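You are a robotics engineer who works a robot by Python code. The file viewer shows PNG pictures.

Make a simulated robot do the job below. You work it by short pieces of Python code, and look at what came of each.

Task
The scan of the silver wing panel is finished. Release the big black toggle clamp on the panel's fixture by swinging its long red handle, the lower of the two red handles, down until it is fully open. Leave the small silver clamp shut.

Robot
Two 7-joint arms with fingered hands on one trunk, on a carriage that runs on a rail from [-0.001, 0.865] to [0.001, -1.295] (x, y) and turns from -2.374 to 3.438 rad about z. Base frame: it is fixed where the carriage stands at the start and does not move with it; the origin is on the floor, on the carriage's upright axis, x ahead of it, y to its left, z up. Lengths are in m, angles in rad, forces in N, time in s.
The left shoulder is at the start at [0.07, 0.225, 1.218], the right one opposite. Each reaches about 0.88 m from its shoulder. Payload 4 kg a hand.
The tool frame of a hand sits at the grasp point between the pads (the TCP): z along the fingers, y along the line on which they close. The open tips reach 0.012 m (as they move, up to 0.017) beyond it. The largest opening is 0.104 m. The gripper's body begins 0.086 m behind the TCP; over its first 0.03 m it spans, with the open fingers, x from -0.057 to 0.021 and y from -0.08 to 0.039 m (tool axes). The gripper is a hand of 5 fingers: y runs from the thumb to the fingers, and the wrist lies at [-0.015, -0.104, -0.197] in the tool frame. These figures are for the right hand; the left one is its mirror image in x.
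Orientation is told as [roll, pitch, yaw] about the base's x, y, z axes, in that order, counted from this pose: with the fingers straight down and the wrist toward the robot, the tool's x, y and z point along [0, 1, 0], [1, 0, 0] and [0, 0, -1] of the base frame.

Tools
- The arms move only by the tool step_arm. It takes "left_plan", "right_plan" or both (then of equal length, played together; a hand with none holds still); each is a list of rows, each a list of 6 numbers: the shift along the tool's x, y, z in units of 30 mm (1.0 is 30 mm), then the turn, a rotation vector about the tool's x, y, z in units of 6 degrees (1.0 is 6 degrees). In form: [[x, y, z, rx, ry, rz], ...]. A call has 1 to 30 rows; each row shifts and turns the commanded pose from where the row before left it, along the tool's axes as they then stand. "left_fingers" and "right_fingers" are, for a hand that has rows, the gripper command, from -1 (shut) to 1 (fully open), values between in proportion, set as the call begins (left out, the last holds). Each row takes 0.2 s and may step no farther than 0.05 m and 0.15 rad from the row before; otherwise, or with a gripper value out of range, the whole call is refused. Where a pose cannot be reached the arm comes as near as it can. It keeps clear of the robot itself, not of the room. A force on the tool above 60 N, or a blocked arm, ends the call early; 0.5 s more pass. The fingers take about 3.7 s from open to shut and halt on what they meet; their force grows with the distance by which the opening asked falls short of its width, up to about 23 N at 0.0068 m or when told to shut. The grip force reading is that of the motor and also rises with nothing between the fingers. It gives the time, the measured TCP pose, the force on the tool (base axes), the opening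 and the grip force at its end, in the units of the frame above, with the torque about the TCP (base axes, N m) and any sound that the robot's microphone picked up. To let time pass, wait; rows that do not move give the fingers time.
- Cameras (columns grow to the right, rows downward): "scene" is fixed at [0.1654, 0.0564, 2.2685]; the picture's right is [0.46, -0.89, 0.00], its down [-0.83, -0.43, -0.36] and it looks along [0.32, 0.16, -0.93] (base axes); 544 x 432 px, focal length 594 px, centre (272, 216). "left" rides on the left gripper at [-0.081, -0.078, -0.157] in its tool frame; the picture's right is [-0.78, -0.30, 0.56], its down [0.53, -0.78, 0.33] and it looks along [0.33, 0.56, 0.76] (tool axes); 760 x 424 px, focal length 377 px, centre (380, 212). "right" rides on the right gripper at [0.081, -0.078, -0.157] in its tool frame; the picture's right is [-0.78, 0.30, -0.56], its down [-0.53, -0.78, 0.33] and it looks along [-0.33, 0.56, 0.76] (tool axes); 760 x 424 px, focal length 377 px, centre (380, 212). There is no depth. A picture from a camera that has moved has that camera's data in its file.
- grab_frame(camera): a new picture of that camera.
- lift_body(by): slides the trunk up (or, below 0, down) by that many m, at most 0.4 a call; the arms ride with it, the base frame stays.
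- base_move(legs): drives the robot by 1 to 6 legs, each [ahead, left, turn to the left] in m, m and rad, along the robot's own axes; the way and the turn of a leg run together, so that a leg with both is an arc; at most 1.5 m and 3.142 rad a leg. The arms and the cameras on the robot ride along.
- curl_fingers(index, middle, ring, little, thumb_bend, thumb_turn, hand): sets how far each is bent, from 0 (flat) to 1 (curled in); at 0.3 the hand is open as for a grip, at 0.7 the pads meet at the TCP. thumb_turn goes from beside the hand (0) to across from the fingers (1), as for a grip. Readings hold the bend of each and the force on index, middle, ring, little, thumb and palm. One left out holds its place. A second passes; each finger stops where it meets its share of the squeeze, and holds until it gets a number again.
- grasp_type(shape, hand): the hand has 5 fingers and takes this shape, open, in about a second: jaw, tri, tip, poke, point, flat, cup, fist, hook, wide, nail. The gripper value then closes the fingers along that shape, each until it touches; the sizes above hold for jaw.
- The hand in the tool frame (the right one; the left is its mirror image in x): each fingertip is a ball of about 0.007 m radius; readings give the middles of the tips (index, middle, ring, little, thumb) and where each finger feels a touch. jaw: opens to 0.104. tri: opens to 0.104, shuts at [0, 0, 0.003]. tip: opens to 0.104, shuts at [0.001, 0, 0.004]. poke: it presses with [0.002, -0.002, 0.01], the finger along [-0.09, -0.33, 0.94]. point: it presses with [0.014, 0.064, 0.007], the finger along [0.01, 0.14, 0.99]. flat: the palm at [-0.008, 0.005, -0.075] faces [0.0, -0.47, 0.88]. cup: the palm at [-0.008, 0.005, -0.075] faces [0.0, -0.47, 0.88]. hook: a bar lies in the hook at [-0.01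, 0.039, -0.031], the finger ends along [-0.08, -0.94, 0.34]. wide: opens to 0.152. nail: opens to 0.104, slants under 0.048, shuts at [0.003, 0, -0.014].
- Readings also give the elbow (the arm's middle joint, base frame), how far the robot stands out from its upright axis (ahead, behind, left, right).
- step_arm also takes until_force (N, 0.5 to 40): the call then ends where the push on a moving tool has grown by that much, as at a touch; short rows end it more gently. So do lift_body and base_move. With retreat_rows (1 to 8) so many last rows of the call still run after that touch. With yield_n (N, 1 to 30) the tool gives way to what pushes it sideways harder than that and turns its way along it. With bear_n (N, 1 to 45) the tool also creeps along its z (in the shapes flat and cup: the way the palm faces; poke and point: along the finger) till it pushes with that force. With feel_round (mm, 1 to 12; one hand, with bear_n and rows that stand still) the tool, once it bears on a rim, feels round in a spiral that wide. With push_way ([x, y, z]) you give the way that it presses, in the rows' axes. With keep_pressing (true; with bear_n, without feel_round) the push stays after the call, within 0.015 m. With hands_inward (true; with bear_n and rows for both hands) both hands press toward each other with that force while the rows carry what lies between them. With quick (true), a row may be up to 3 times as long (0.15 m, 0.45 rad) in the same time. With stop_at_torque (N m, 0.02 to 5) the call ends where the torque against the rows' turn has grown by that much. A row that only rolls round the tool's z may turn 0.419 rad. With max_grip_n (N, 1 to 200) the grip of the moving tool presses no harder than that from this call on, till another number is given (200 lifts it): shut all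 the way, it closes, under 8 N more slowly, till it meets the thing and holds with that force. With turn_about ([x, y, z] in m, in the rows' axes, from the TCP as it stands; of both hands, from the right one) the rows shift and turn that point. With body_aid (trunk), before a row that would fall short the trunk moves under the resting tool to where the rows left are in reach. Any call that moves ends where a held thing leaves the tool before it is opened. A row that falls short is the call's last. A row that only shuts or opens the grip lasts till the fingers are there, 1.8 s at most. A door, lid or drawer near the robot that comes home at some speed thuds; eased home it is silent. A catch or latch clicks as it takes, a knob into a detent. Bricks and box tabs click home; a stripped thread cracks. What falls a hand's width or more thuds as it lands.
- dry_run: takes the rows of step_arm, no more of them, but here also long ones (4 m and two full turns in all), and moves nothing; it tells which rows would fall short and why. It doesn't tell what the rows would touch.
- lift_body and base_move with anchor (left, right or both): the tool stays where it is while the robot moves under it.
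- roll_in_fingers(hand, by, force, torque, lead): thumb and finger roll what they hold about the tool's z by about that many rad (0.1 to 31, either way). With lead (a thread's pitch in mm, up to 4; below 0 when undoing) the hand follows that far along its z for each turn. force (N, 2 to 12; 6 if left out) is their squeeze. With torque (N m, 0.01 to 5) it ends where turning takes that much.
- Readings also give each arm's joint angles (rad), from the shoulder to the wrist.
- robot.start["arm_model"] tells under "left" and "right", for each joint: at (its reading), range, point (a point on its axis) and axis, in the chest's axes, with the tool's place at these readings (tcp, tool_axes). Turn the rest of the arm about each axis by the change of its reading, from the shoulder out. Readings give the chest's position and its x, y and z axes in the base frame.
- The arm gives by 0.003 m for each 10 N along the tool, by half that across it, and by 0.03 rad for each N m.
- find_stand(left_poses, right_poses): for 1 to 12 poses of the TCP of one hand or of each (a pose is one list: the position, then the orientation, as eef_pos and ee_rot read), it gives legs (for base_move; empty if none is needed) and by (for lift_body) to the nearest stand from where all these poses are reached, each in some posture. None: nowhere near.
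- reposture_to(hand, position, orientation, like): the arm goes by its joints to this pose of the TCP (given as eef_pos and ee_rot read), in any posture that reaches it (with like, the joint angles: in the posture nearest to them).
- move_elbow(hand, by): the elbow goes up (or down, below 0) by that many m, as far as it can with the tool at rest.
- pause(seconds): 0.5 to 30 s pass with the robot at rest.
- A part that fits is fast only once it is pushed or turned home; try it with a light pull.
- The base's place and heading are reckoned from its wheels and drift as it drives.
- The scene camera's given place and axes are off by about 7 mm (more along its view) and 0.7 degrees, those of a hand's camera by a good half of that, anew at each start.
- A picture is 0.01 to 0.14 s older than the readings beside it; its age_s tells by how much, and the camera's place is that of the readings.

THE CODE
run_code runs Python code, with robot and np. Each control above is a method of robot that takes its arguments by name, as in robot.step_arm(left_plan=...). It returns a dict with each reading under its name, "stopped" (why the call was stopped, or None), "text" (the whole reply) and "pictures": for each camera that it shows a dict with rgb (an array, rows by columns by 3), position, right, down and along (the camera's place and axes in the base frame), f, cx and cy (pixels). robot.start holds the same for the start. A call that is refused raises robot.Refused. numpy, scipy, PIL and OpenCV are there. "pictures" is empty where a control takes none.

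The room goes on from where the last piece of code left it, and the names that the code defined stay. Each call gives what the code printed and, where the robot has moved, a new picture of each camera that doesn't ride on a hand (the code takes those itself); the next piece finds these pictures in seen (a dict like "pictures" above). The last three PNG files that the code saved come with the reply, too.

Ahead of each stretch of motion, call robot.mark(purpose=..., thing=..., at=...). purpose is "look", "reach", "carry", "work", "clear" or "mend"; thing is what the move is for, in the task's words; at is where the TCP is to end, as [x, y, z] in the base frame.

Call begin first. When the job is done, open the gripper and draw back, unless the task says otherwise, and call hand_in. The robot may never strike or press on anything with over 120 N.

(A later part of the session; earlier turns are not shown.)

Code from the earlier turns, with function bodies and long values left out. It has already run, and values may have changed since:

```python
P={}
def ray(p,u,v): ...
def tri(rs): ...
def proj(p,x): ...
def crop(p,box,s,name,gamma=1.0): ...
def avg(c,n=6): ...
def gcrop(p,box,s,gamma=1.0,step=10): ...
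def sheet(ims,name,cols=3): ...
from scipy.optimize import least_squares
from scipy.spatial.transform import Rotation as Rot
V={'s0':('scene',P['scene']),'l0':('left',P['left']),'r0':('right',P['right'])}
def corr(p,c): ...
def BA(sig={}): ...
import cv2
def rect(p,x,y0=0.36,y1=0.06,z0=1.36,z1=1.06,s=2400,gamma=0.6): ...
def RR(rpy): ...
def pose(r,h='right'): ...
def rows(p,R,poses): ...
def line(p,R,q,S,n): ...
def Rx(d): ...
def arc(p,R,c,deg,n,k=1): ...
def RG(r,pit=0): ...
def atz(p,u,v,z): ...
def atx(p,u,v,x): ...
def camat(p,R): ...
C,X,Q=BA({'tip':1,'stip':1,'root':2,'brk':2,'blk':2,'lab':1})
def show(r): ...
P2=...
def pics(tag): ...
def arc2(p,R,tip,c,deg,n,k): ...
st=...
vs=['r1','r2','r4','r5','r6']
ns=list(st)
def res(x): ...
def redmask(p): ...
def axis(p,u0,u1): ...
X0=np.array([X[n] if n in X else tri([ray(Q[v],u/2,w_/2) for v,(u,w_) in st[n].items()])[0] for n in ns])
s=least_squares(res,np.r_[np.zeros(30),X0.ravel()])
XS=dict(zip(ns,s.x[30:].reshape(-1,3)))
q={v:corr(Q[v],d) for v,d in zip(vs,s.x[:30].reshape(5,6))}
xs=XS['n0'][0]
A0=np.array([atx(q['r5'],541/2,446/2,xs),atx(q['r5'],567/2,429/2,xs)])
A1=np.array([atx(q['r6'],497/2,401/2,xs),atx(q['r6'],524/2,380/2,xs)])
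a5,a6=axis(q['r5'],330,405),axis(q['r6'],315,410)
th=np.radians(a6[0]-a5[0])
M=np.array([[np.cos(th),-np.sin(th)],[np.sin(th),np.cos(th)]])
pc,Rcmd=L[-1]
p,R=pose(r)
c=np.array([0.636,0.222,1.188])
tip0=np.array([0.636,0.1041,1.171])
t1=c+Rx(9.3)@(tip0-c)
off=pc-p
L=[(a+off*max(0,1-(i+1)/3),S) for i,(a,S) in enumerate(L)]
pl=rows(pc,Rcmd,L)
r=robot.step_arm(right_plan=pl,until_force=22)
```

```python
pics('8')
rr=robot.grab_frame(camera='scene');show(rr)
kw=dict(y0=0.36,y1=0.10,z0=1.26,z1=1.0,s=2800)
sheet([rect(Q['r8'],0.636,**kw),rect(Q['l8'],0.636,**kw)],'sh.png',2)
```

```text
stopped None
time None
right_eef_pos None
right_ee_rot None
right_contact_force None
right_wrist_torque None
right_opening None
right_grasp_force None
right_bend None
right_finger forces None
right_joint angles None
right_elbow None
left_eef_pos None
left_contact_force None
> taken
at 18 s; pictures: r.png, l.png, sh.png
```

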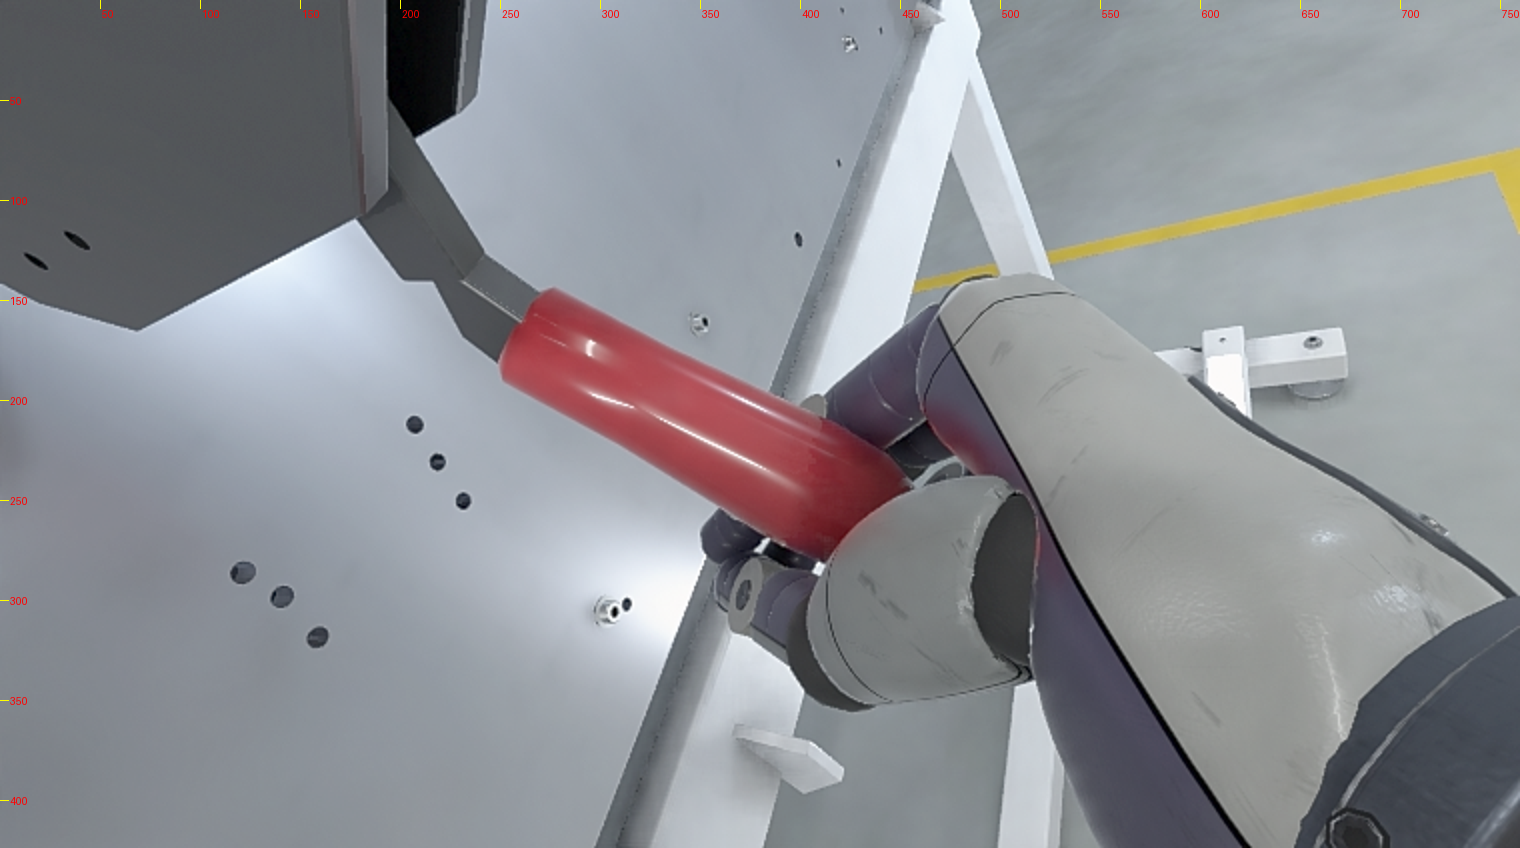

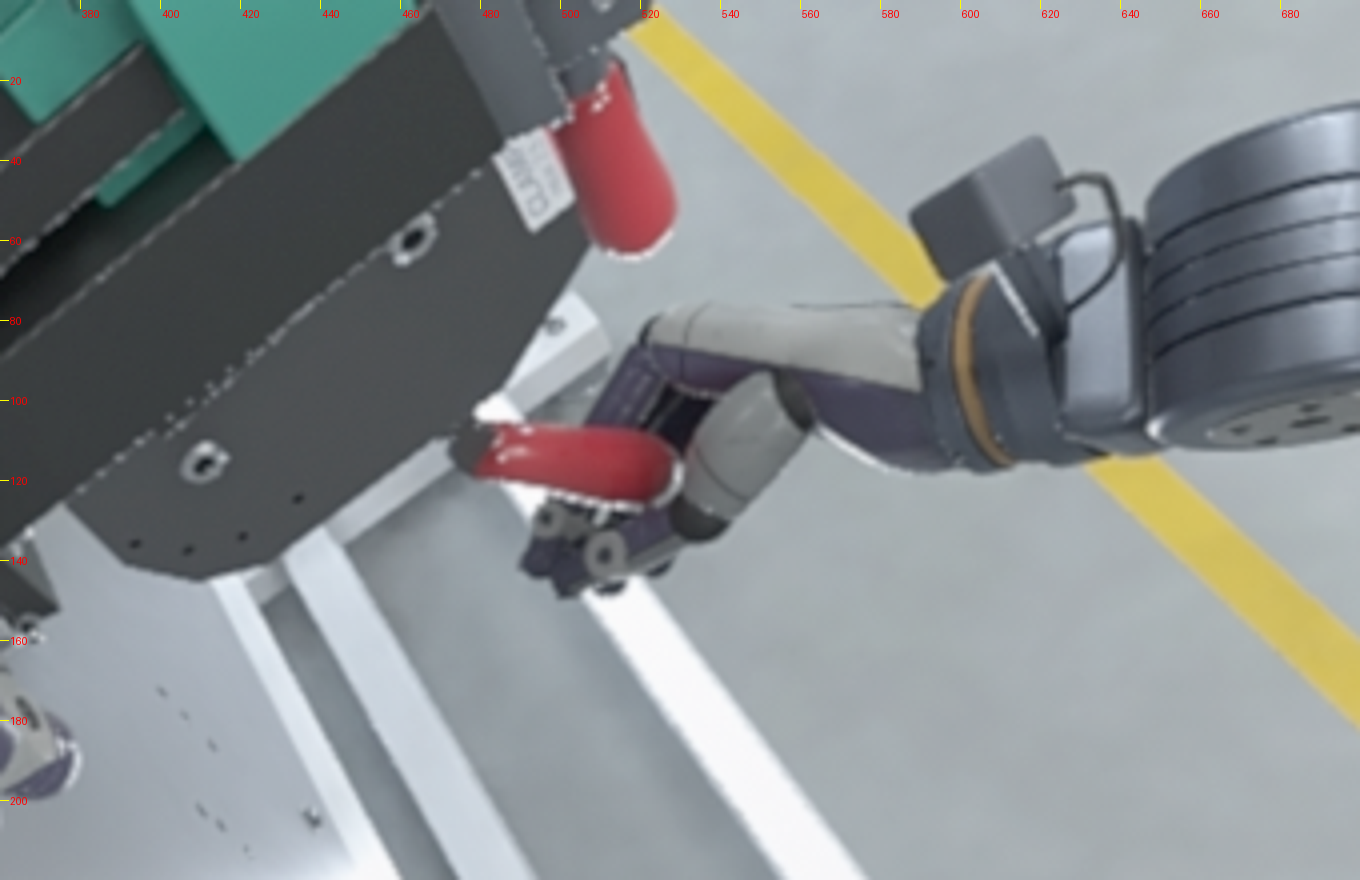

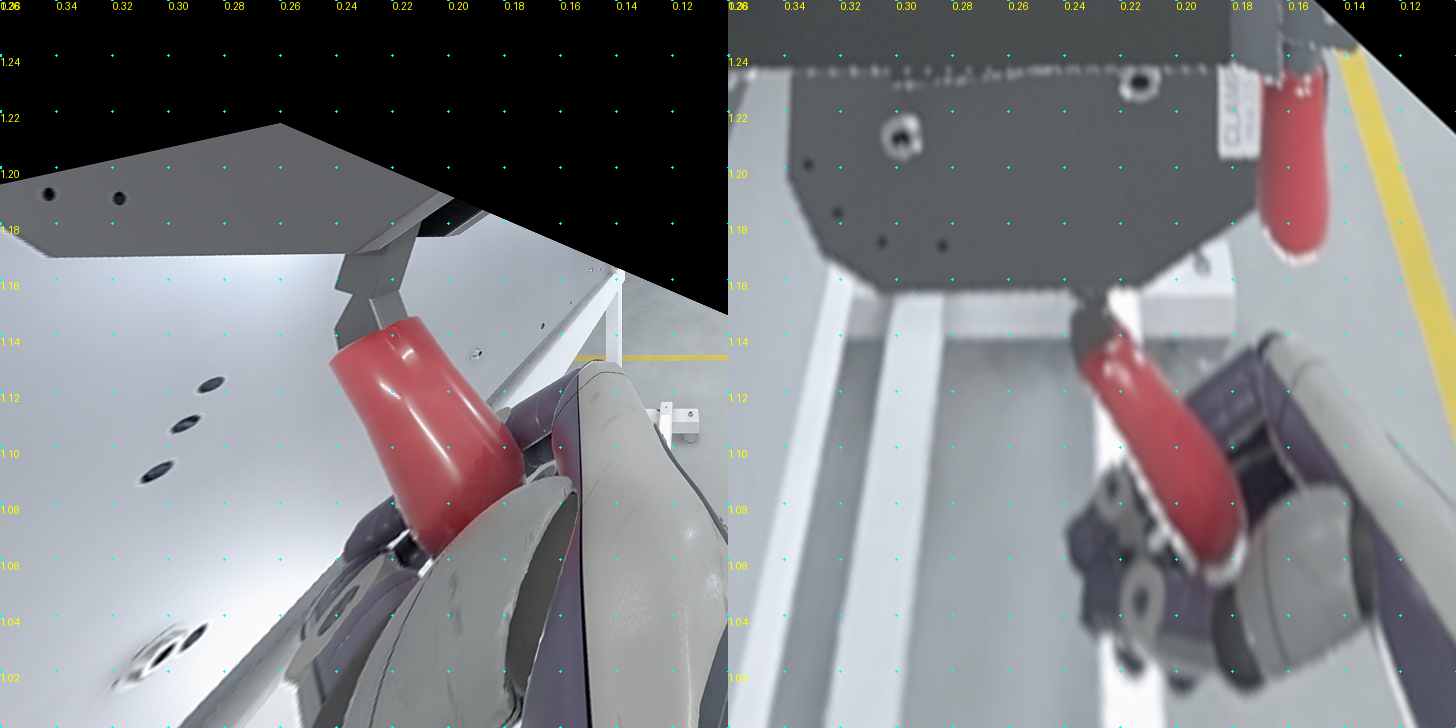

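```python
pc,Rcmd=L[-1]
c=np.array([0.636,0.229,1.194])
t1=pc+Rcmd@np.array([0.0,-0.001,-0.076]);print(t1,np.linalg.norm((t1-c)[1:]),np.linalg.norm((tip0-c)[1:]))
L=arc2(pc,Rcmd,t1,c,46,23,0.8)
L=[(a+np.array([-0.003*min(1,(i+1)/5),0,0]),S) for i,(a,S) in enumerate(L)]
pl=rows(pc,Rcmd,L);d=robot.dry_run(right_plan=pl)['text'];print(d)
if d.startswith('every'):
    robot.mark(purpose='work',thing='long red handle of the big black toggle clamp',at=L[-1][0].tolist())
    r=robot.step_arm(right_plan=pl,until_force=8);show(r);print('aim',L[-1][0])
    pics('9')
    sheet([rect(Q['r9'],0.636,**kw),rect(Q['l9'],0.636,**kw)],'sh.png',2)
```

```text
[0.6364 0.1586 1.0846] 0.13009273545773914 0.12700003937007265
every row is in reach
right fingertips at the last pose, as now bent (base frame): [[0.639, 0.335, 1.092], [0.638, 0.338, 1.075], [0.634, 0.338, 1.058], [0.636, 0.33, 1.04], [0.63, 0.333, 1.084]]
stopped stopped in row 6 (right hand): the force on the tool changed by as much as was asked; the commanded pose now lies on the row's line, as far along as the tool got
time 19.8
right_eef_pos [0.639, 0.2499, 1.0515]
right_ee_rot [1.286, 0.009, 0.013]
right_contact_force [9.8, 4.0, 0.6]
right_wrist_torque [-0.03, 0.19, 0.38]
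right_opening 0.0
right_grasp_force 3.1
right_bend [0.66, 0.71, 0.72, 0.72, 0.7, 1.0]
right_finger forces [10.0, 0.1, 0.0, 0.0, 0.0, 0.1]
right_joint angles [0.99, 0.005, -1.077, 1.26, 0.611, -0.452, 1.646]
right_elbow [0.3573, -0.209, 1.0424]
left_eef_pos [0.3773, 0.3215, 1.3848]
left_contact_force [-0.1, -0.1, -0.2]
> right_fingertips: [[0.0072, 0.0066, 0.0046], [-0.0106, 0.0054, 0.0035], [-0.0263, 0.0004, -0.0004], [-0.0436, 0.0006, -0.0123], [-0.0008, -0.004, 0.0017]]
> right_touch: [[0.0103, 0.0116, -0.0376], -, -, -, -]
> right joints allow a turn about the tool's z of: [1.571, -1.396]
> stopped in row 6 (right hand): the force on the tool changed by as much as was asked; the commanded pose now lies on the row's line, as far along as the tool got
aim [0.6344 0.3328 1.0848]
at 20 s; pictures: scene, r.png, l.png, sh.png
```

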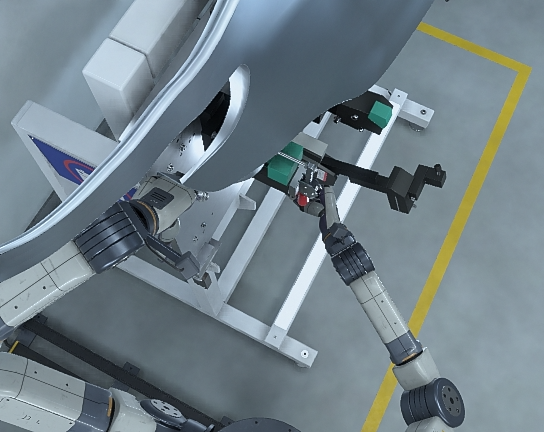

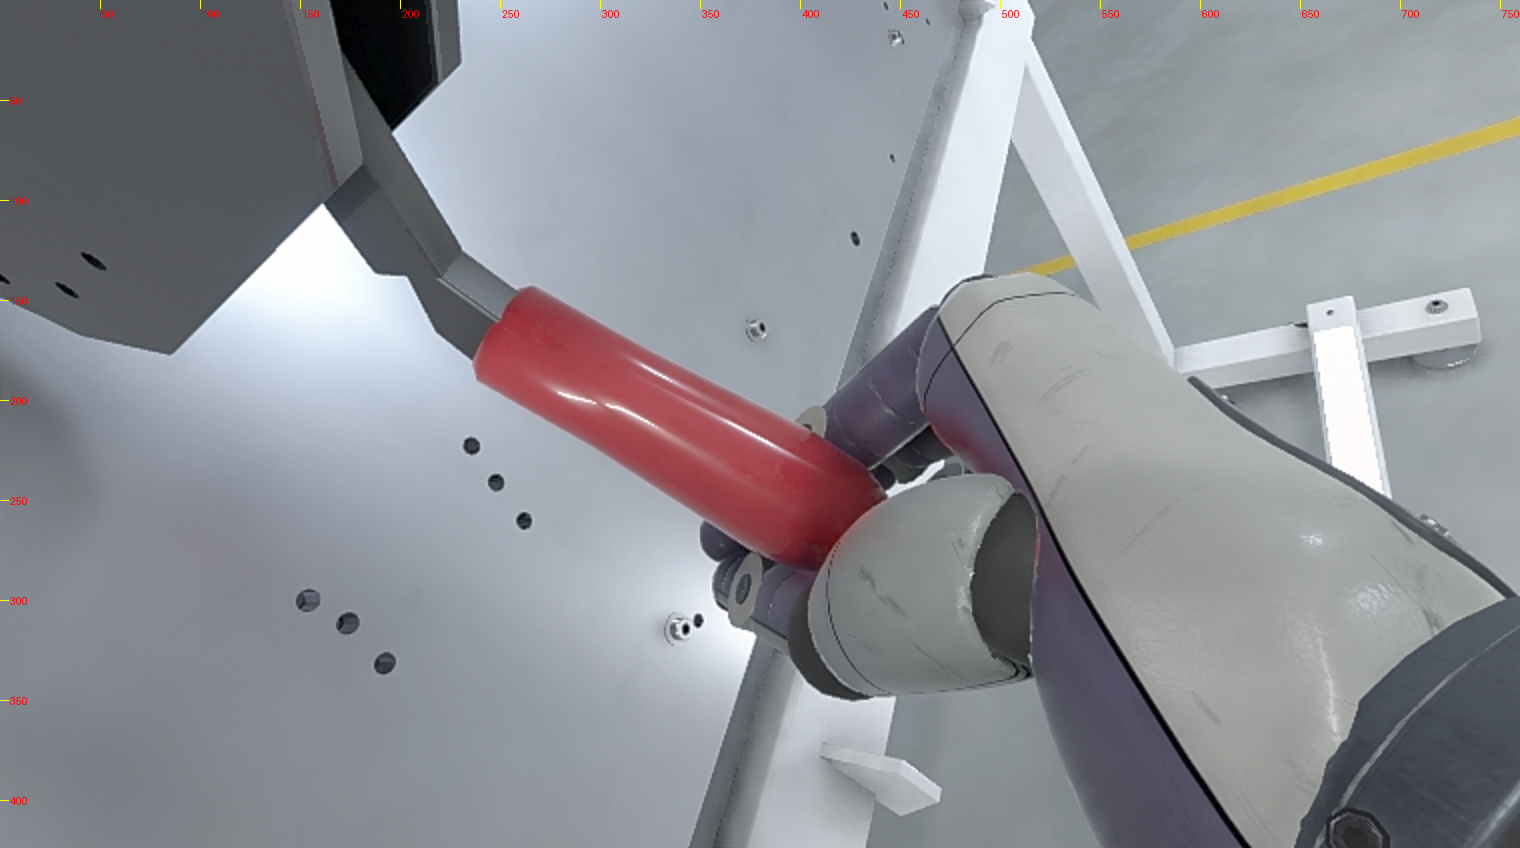

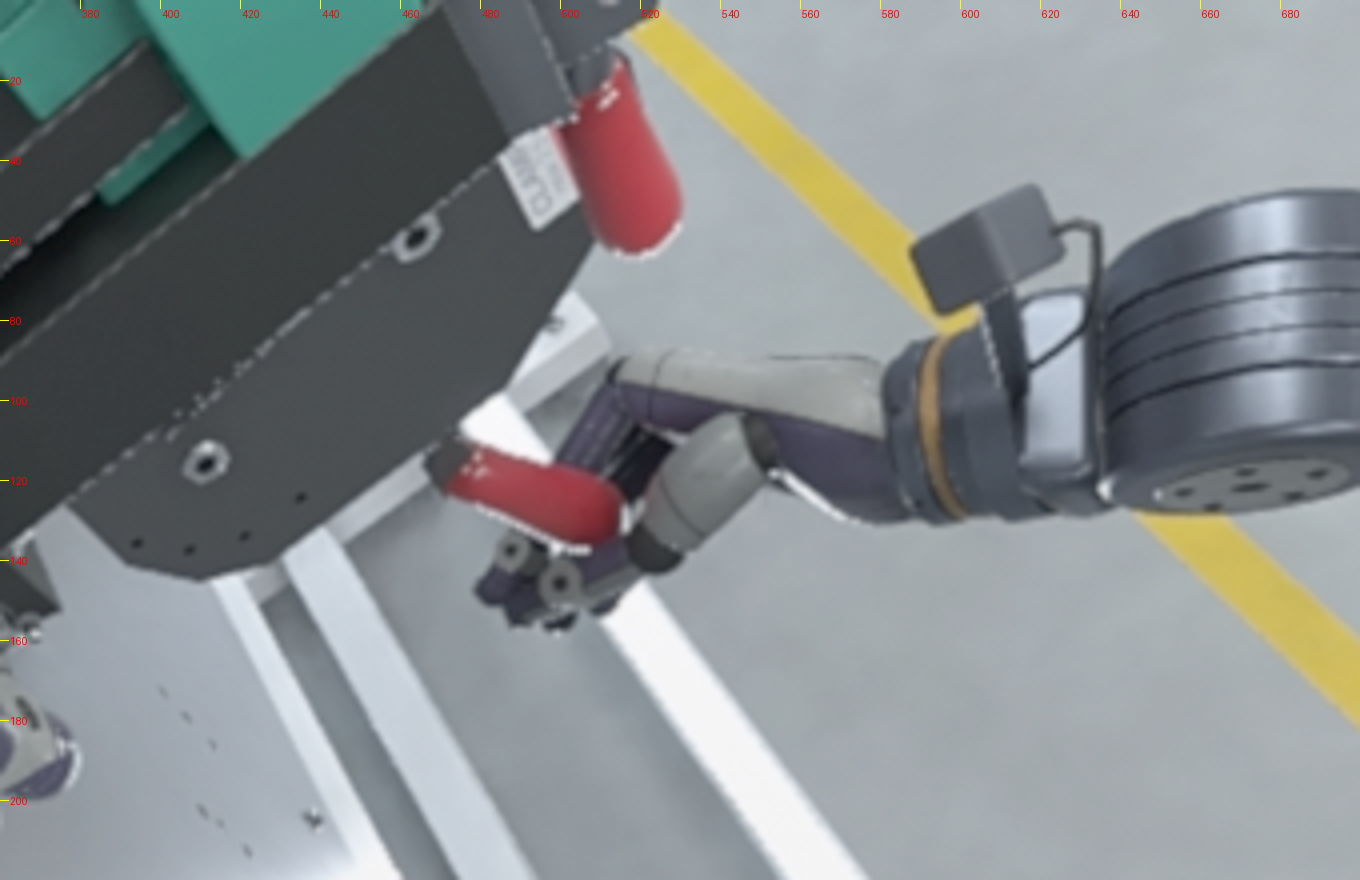

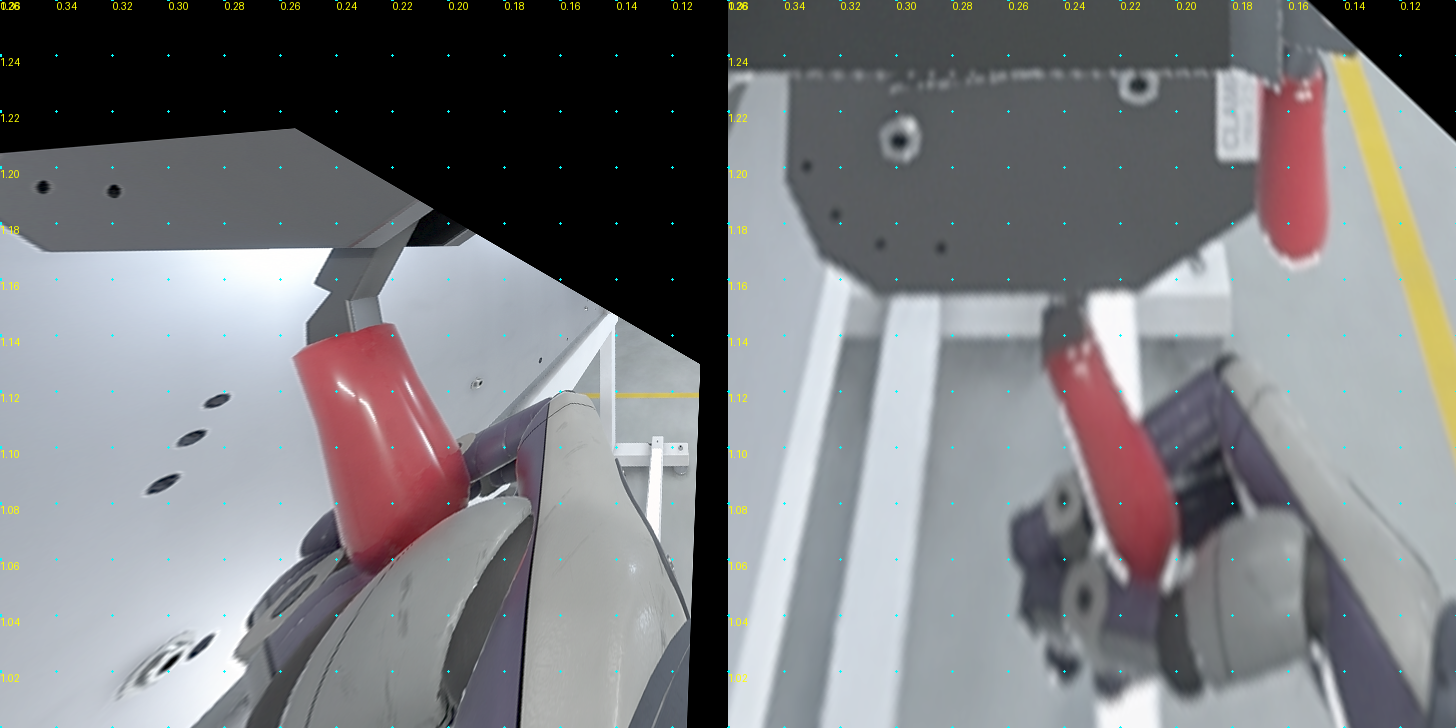

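```python
p,R=pose(r)
f=(p[1]-L[3][0][1])/(L[4][0][1]-L[3][0][1]);print(f)
pc=L[3][0]+f*(L[4][0]-L[3][0]);Rcmd=Rx(1.6*f)@L[3][1]
t1=pc+Rcmd@np.array([0.0,-0.001,-0.076])
L=arc2(pc,Rcmd,t1,c,44,22,0.7)
L=[(a+np.array([0.002*min(1,(i+1)/3),0,0]),S) for i,(a,S) in enumerate(L)]
pl=rows(pc,Rcmd,L);d=robot.dry_run(right_plan=pl)['text'];print(d)
if d.startswith('every'):
    robot.mark(purpose='work',thing='long red handle of the big black toggle clamp',at=L[-1][0].tolist())
    r=robot.step_arm(right_plan=pl,until_force=14);show(r);print('aim',L[-1][0])
    pics('a')
    sheet([rect(Q['ra'],0.636,**kw),rect(Q['la'],0.636,**kw)],'sh.png',2)
```

```text
0.5741650966378982
right hand would fall short: row 18 (row 18: the arm would meet the robot's body; short by 0.004 m and 0.017 rad; another posture of the arm reaches the last pose; with body_aid the robot looks for a place from which the rows are in reach)
right fingertips at the last pose, as now bent (base frame): [[0.643, 0.348, 1.1], [0.642, 0.352, 1.082], [0.637, 0.353, 1.066], [0.638, 0.345, 1.047], [0.633, 0.348, 1.092]]
at 20 s; pictures: scene
```

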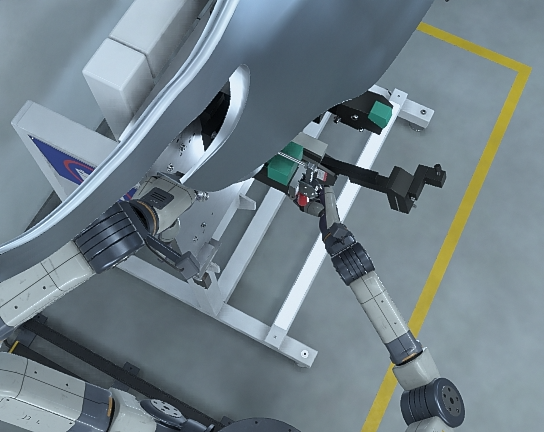

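```python
L=L[:17];pl=pl[:17]
robot.mark(purpose='work',thing='long red handle of the big black toggle clamp',at=L[-1][0].tolist())
r=robot.step_arm(right_plan=pl,until_force=14);show(r);print('aim',L[-1][0])
pics('a')
sheet([rect(Q['ra'],0.636,**kw),rect(Q['la'],0.636,**kw)],'sh.png',2)
```

```text
stopped stopped in row 12 (right hand): the force on the tool changed by as much as was asked; the commanded pose now lies on the row's line, as far along as the tool got
time 22.8
right_eef_pos [0.6403, 0.2871, 1.0609]
right_ee_rot [1.551, -0.004, 0.003]
right_contact_force [-0.1, -4.6, 1.9]
right_wrist_torque [-0.09, -0.01, 0.03]
right_opening 0.0
right_grasp_force 3.1
right_bend [0.7, 0.71, 0.72, 0.72, 0.73, 1.0]
right_finger forces [0.1, 0.1, 0.0, 0.0, 1.0, 4.6]
right_joint angles [0.93, -0.124, -1.058, 1.073, 0.412, -0.14, 1.871]
right_elbow [0.346, -0.1665, 1.0263]
left_eef_pos [0.3754, 0.3181, 1.3869]
left_contact_force [-0.2, 0.4, -0.2]
> right_fingertips: [[0.0072, 0.0038, 0.0038], [-0.0109, 0.0031, 0.0035], [-0.0263, 0.0004, -0.0004], [-0.0436, 0.0026, -0.0117], [-0.0018, -0.0031, 0.0001]]
> right_touch: [-, -, -, -, [0.0101, -0.014, -0.071]]
> right joints allow a turn about the tool's z of: [1.571, -0.698]
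> stopped in row 12 (right hand): the force on the tool changed by as much as was asked; the commanded pose now lies on the row's line, as far along as the tool got
aim [0.6367 0.3278 1.0761]
at 23 s; pictures: scene, r.png, l.png, sh.png
```

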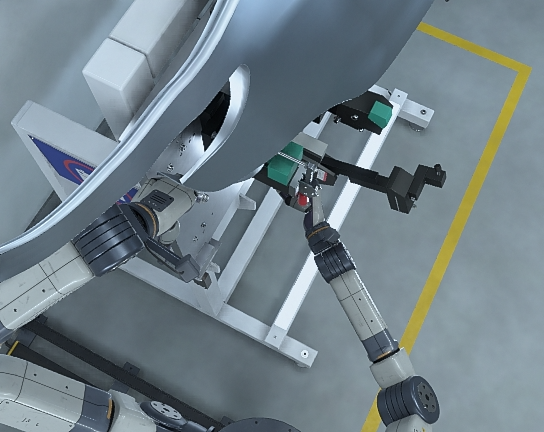

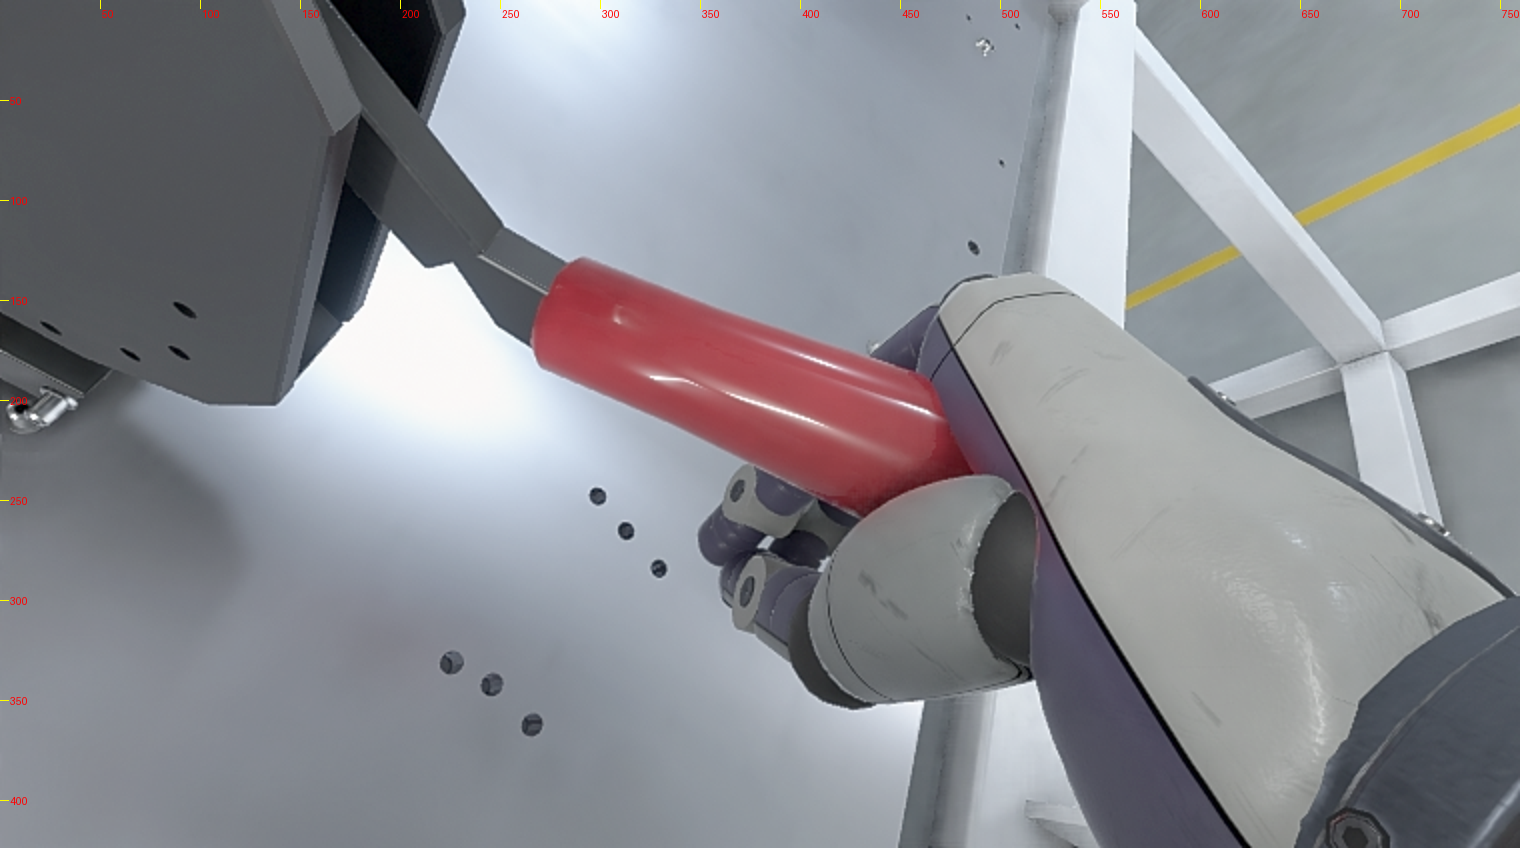

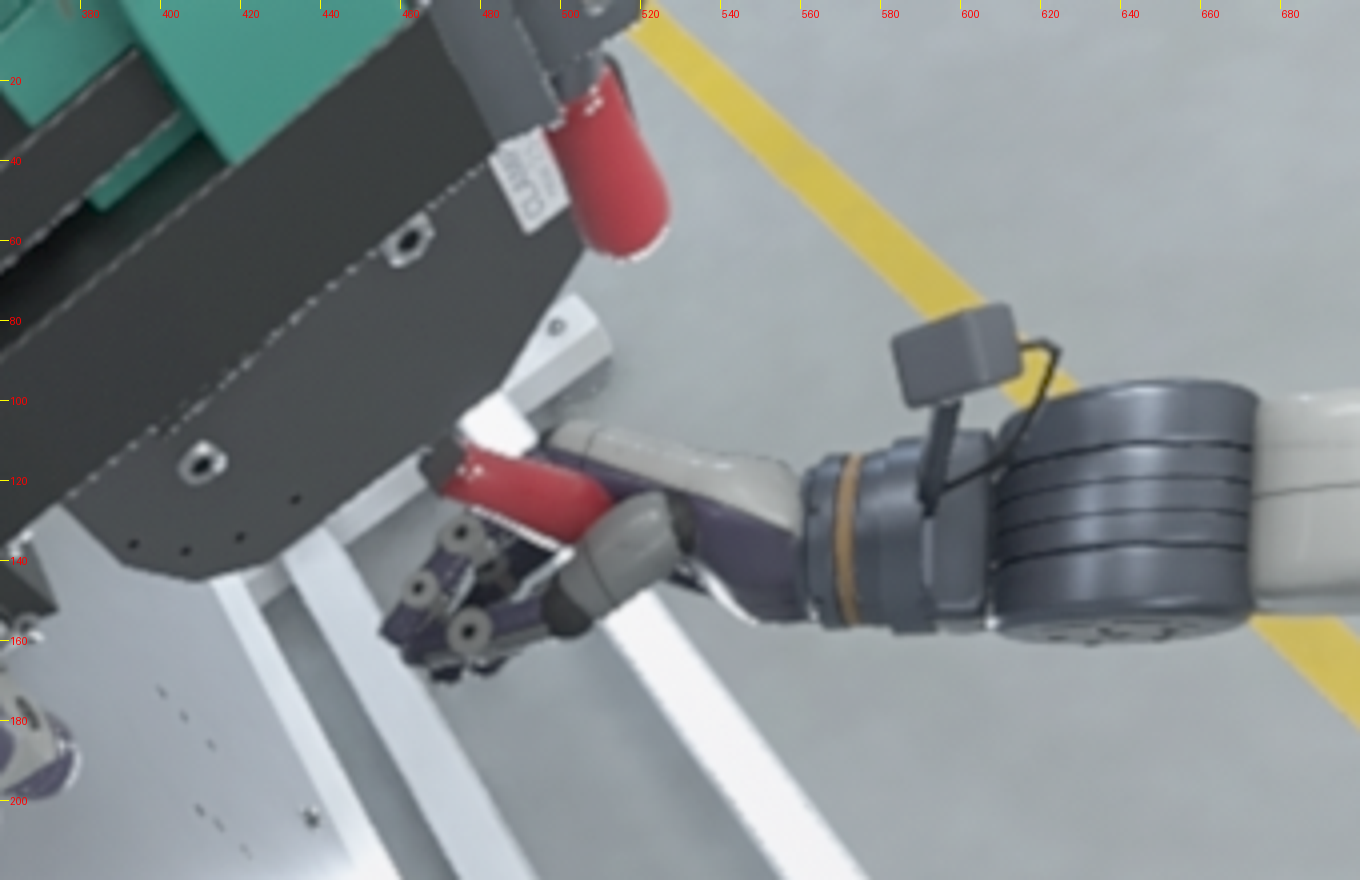

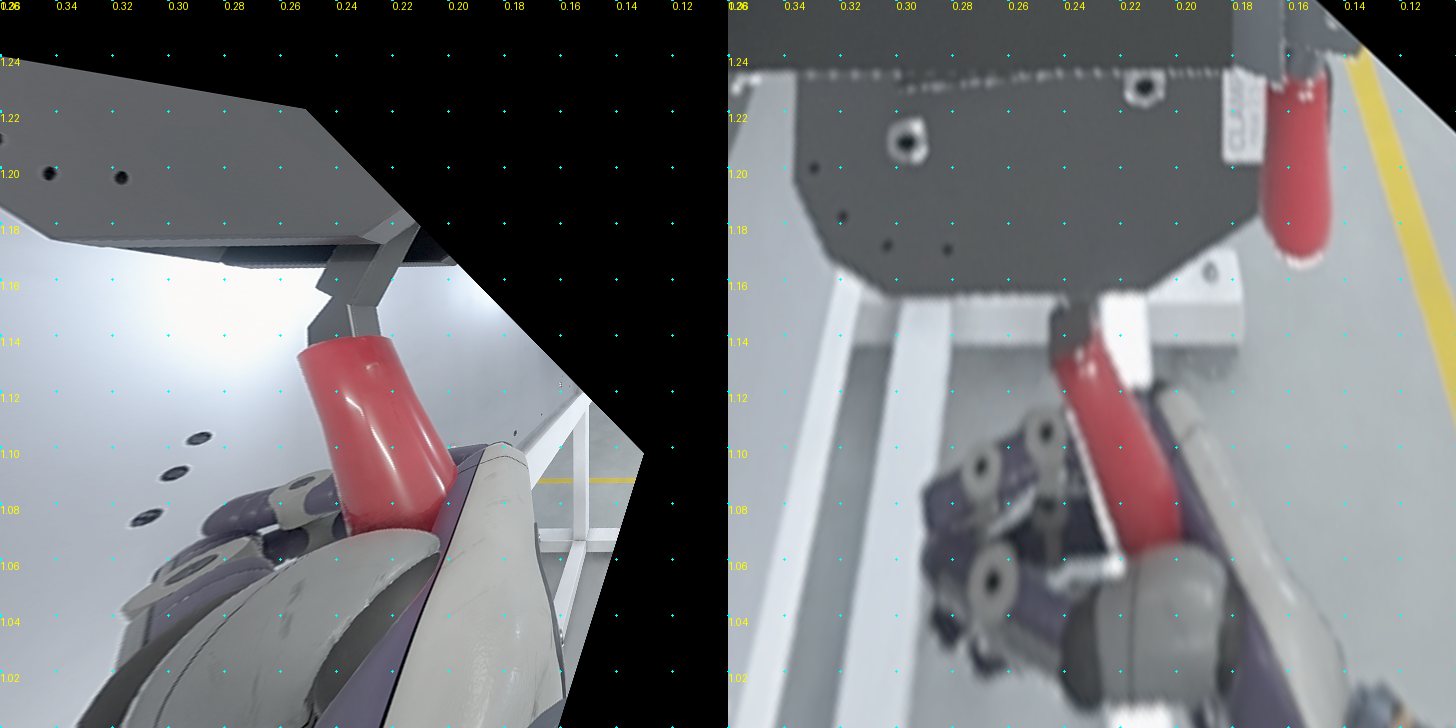

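```python
Sa=avg('scene',4)
p,R=pose(r)
robot.mark(purpose='work',thing='long red handle of the big black toggle clamp',at=(p+0.009*R[:,2]).tolist())
r=robot.step_arm(right_plan=[[0,0,0.06,0,0,0]]*6,until_force=12);show(r)
Sb=avg('scene',4)
sheet([gcrop(Sa,(270,110,460,230),4,0.7),gcrop(Sb,(270,110,460,230),4,0.7)],'s.png',2)
f=lambda p:cv2.cvtColor(p['rgb'][155:220,380:452],cv2.COLOR_RGB2GRAY).astype('f4')
print('bracket shift px',cv2.phaseCorrelate(f(Sa),f(Sb)))
for n,uv,x in(('corner',(408,213),0.665),('c2',(392,208),0.665),('top',(445,172),0.72),('arm',(385,192),0.63)):print(n,atx(Q['s0'],*uv,x))
```

```text
stopped stopped in row 6 (right hand): the force on the tool changed by as much as was asked; the commanded pose now lies on the row's line, as far along as the tool got
time 24.7
right_eef_pos [0.6423, 0.2875, 1.062]
right_ee_rot [1.555, -0.007, -0.009]
right_contact_force [-0.8, -6.4, 1.0]
right_wrist_torque [-0.07, 0.02, -0.02]
right_opening 0.0
right_grasp_force 3.2
right_bend [0.69, 0.71, 0.72, 0.72, 0.72, 1.0]
right_finger forces [0.0, 0.0, 0.1, 0.0, 4.7, 7.8]
right_joint angles [0.934, -0.127, -1.066, 1.065, 0.29, -0.134, 1.998]
right_elbow [0.3462, -0.1638, 1.0302]
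left_eef_pos [0.3752, 0.3178, 1.3871]
left_contact_force [-0.9, -0.1, -0.2]
> right_fingertips: [[0.0078, 0.0044, 0.0044], [-0.0109, 0.0031, 0.0035], [-0.0263, 0.0004, -0.0004], [-0.0436, 0.0026, -0.0117], [-0.0011, -0.0044, 0.0009]]
> right_touch: [-, -, -, -, [0.0097, -0.0146, -0.0715]]
> right joints allow a turn about the tool's z of: [1.571, -0.698]
> stopped in row 6 (right hand): the force on the tool changed by as much as was asked; the commanded pose now lies on the row's line, as far along as the tool got
bracket shift px ((-0.01996177435539437, 0.0064970504421850706), 0.9950250102506007)
corner [ 0.665  -0.0002  1.1523]
c2 [0.665  0.0323 1.1412]
top [ 0.72   -0.0236  1.2664]
arm [0.63   0.0589 1.2707]
at 25 s; pictures: scene, s.png
```

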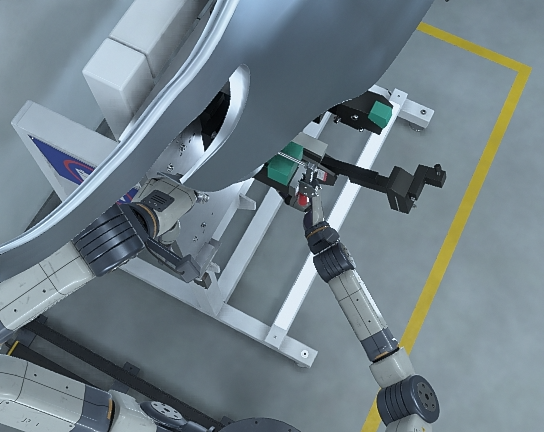

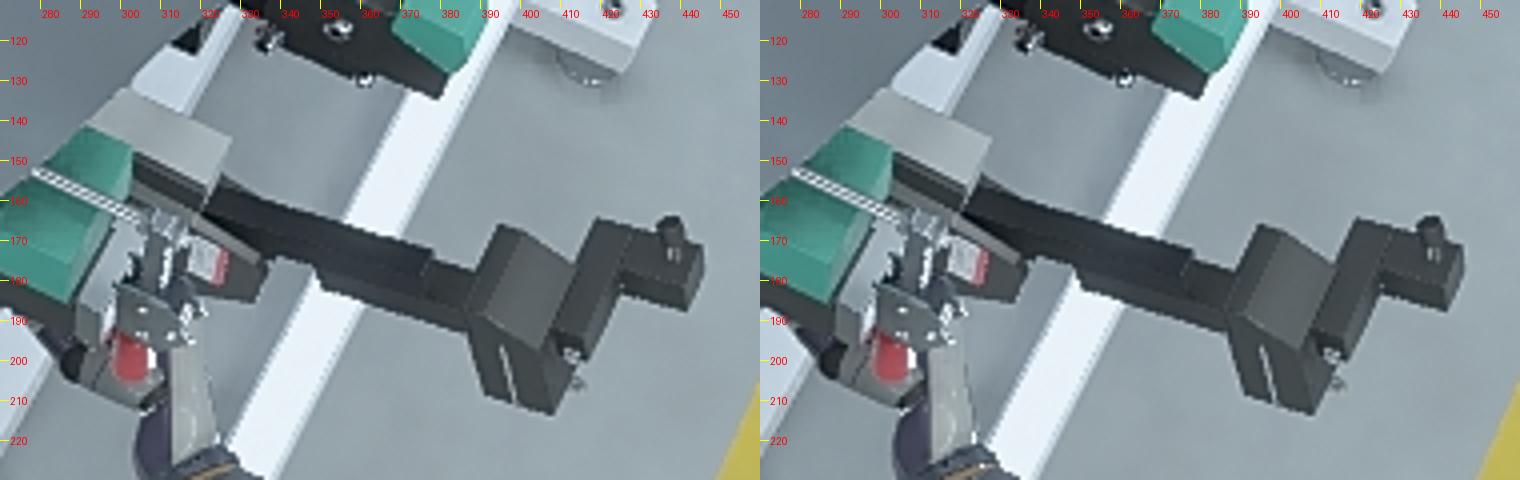

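```python
p,R=pose(r)
pc=p+np.array([-0.004,0.004,0])
a1=np.array([0.639,0.265,1.056]);ctl=np.array([0.639,0.13,1.015]);e=np.array([0.55,0.06,1.02]);Re=RG(80)
L=line(pc,R,a1,R,9)
wv=Rot.from_matrix(R.T@Re).as_rotvec()
ts=[.03,.08,.15,.24,.34,.45,.56,.67,.78,.87,.94,.985,1]
L+=[((1-t)**2*a1+2*t*(1-t)*ctl+t*t*e,R@Rot.from_rotvec(wv*t).as_matrix()) for t in ts]
pl=rows(pc,R,L);d=robot.dry_run(right_plan=pl)['text'];print(d)
if d.startswith('every'):
    robot.mark(purpose='clear',thing='long red handle of the big black toggle clamp',at=e.tolist())
    r=robot.step_arm(right_plan=pl,right_fingers=1);show(r)
    pics('c')
    Sc=avg('scene',4);print('bracket shift px',cv2.phaseCorrelate(f(Sb),f(Sc)))
    sheet([gcrop(P['scene'],(240,60,460,230),4,0.7),gcrop(Sc,(240,60,460,230),4,0.7)],'s.png',2)
```

```text
every row is in reach
right fingertips at the last pose, as now bent (base frame): [[0.558, 0.065, 1.028], [0.558, 0.061, 1.01], [0.554, 0.054, 0.994], [0.556, 0.04, 0.981], [0.55, 0.06, 1.02]]
stopped None
time 29.5
right_eef_pos [0.5522, 0.0606, 1.0214]
right_ee_rot [1.392, 0.008, 0.012]
right_contact_force [0.2, -0.5, 0.3]
right_wrist_torque [0.03, -0.01, -0.01]
right_opening 0.0981
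right_grasp_force 0.1
right_bend [0.31, 0.3, 0.3, 0.3, 0.33, 0.97]
right_finger forces [0.0, 0.1, 0.0, 0.0, 0.1, 0.1]
right_joint angles [0.867, 0.648, -1.234, 1.852, 0.264, -0.246, 2.232]
right_elbow [0.287, -0.4155, 1.0452]
left_eef_pos [0.3742, 0.3212, 1.3869]
left_contact_force [0.1, 1.1, 0.4]
> right_fingertips: [[0.0054, 0.0565, 0.0036], [-0.0115, 0.0591, 0.0033], [-0.0286, 0.06, 0.0015], [-0.0425, 0.0565, -0.0188], [0.0004, -0.0602, 0.0026]]
> right joints allow a turn about the tool's z of: [2.967, -6.283]
bracket shift px ((-0.008197672076924789, -0.023515078228562913), 0.9979414915964927)
at 30 s; pictures: scene, r.png, l.png, s.png
```

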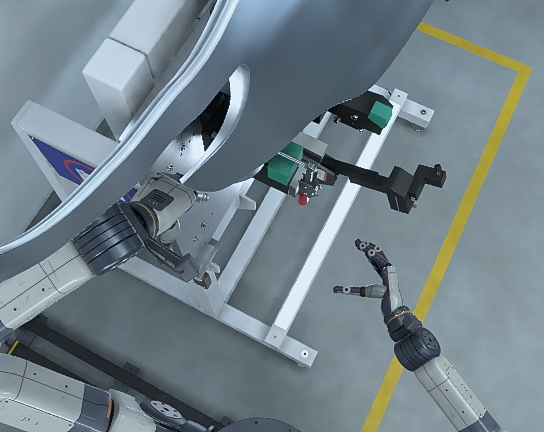

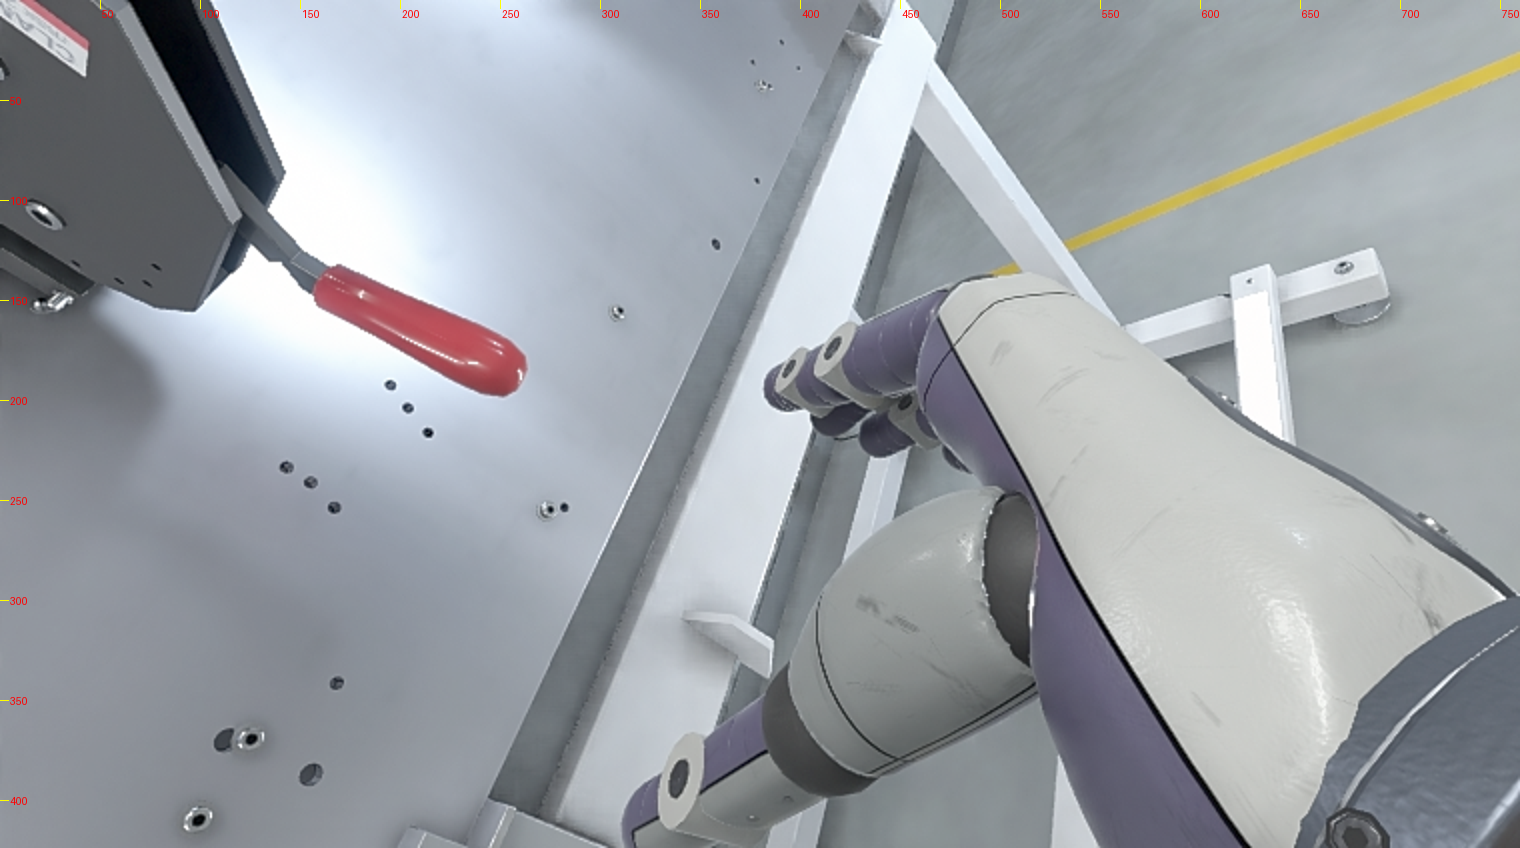

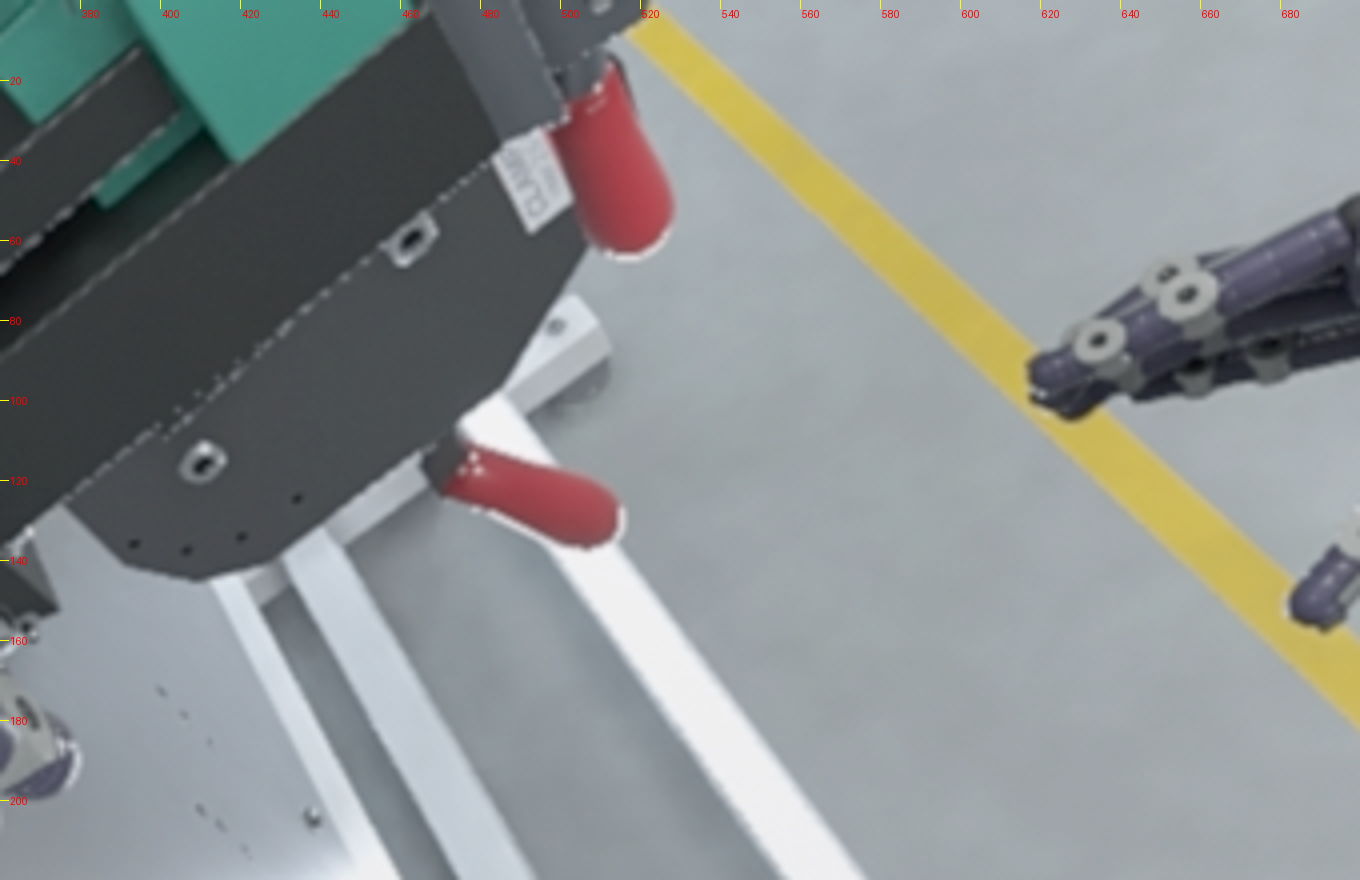

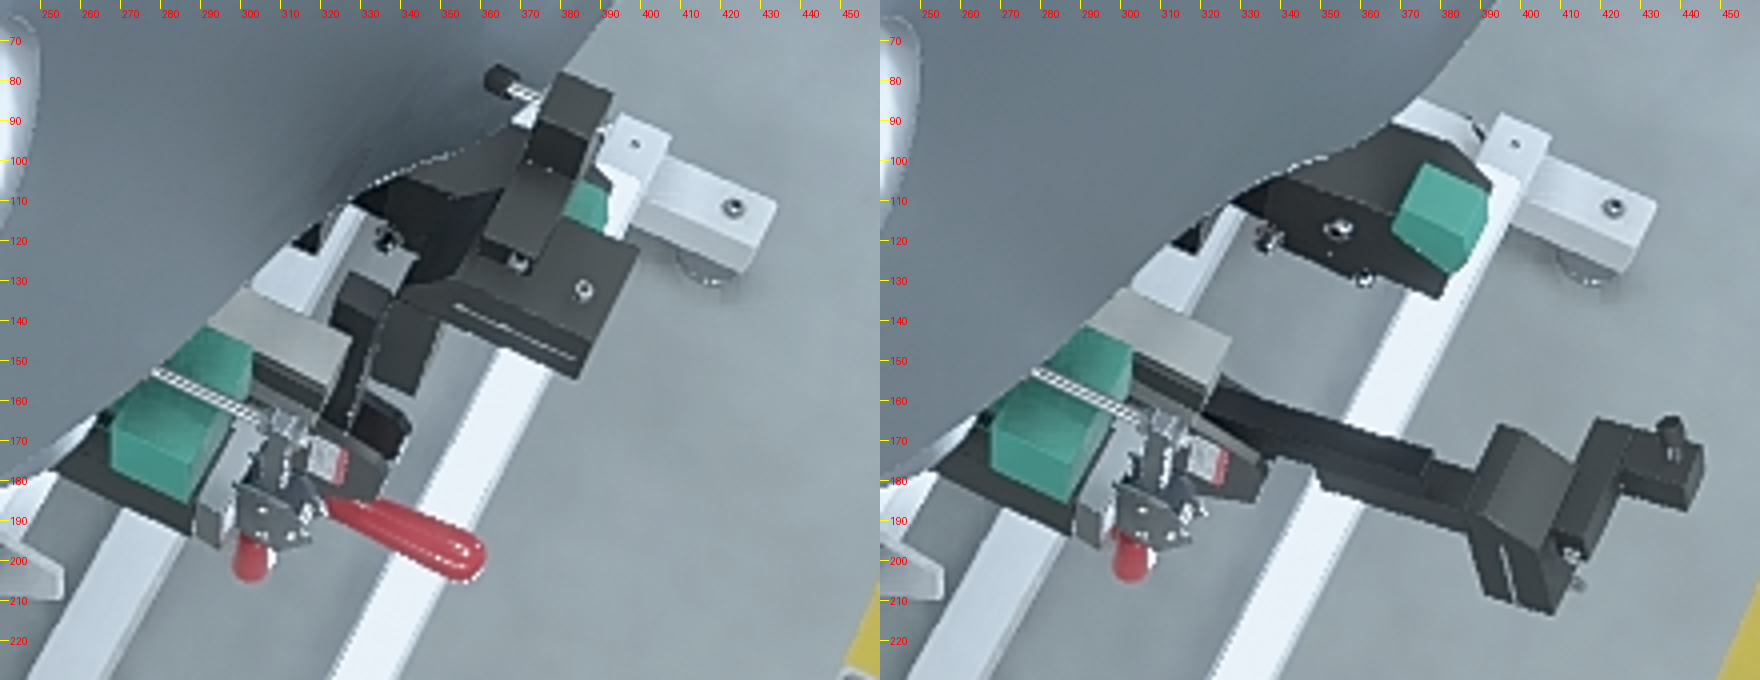

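Request:
hand_in()

```text
Handed in.
```

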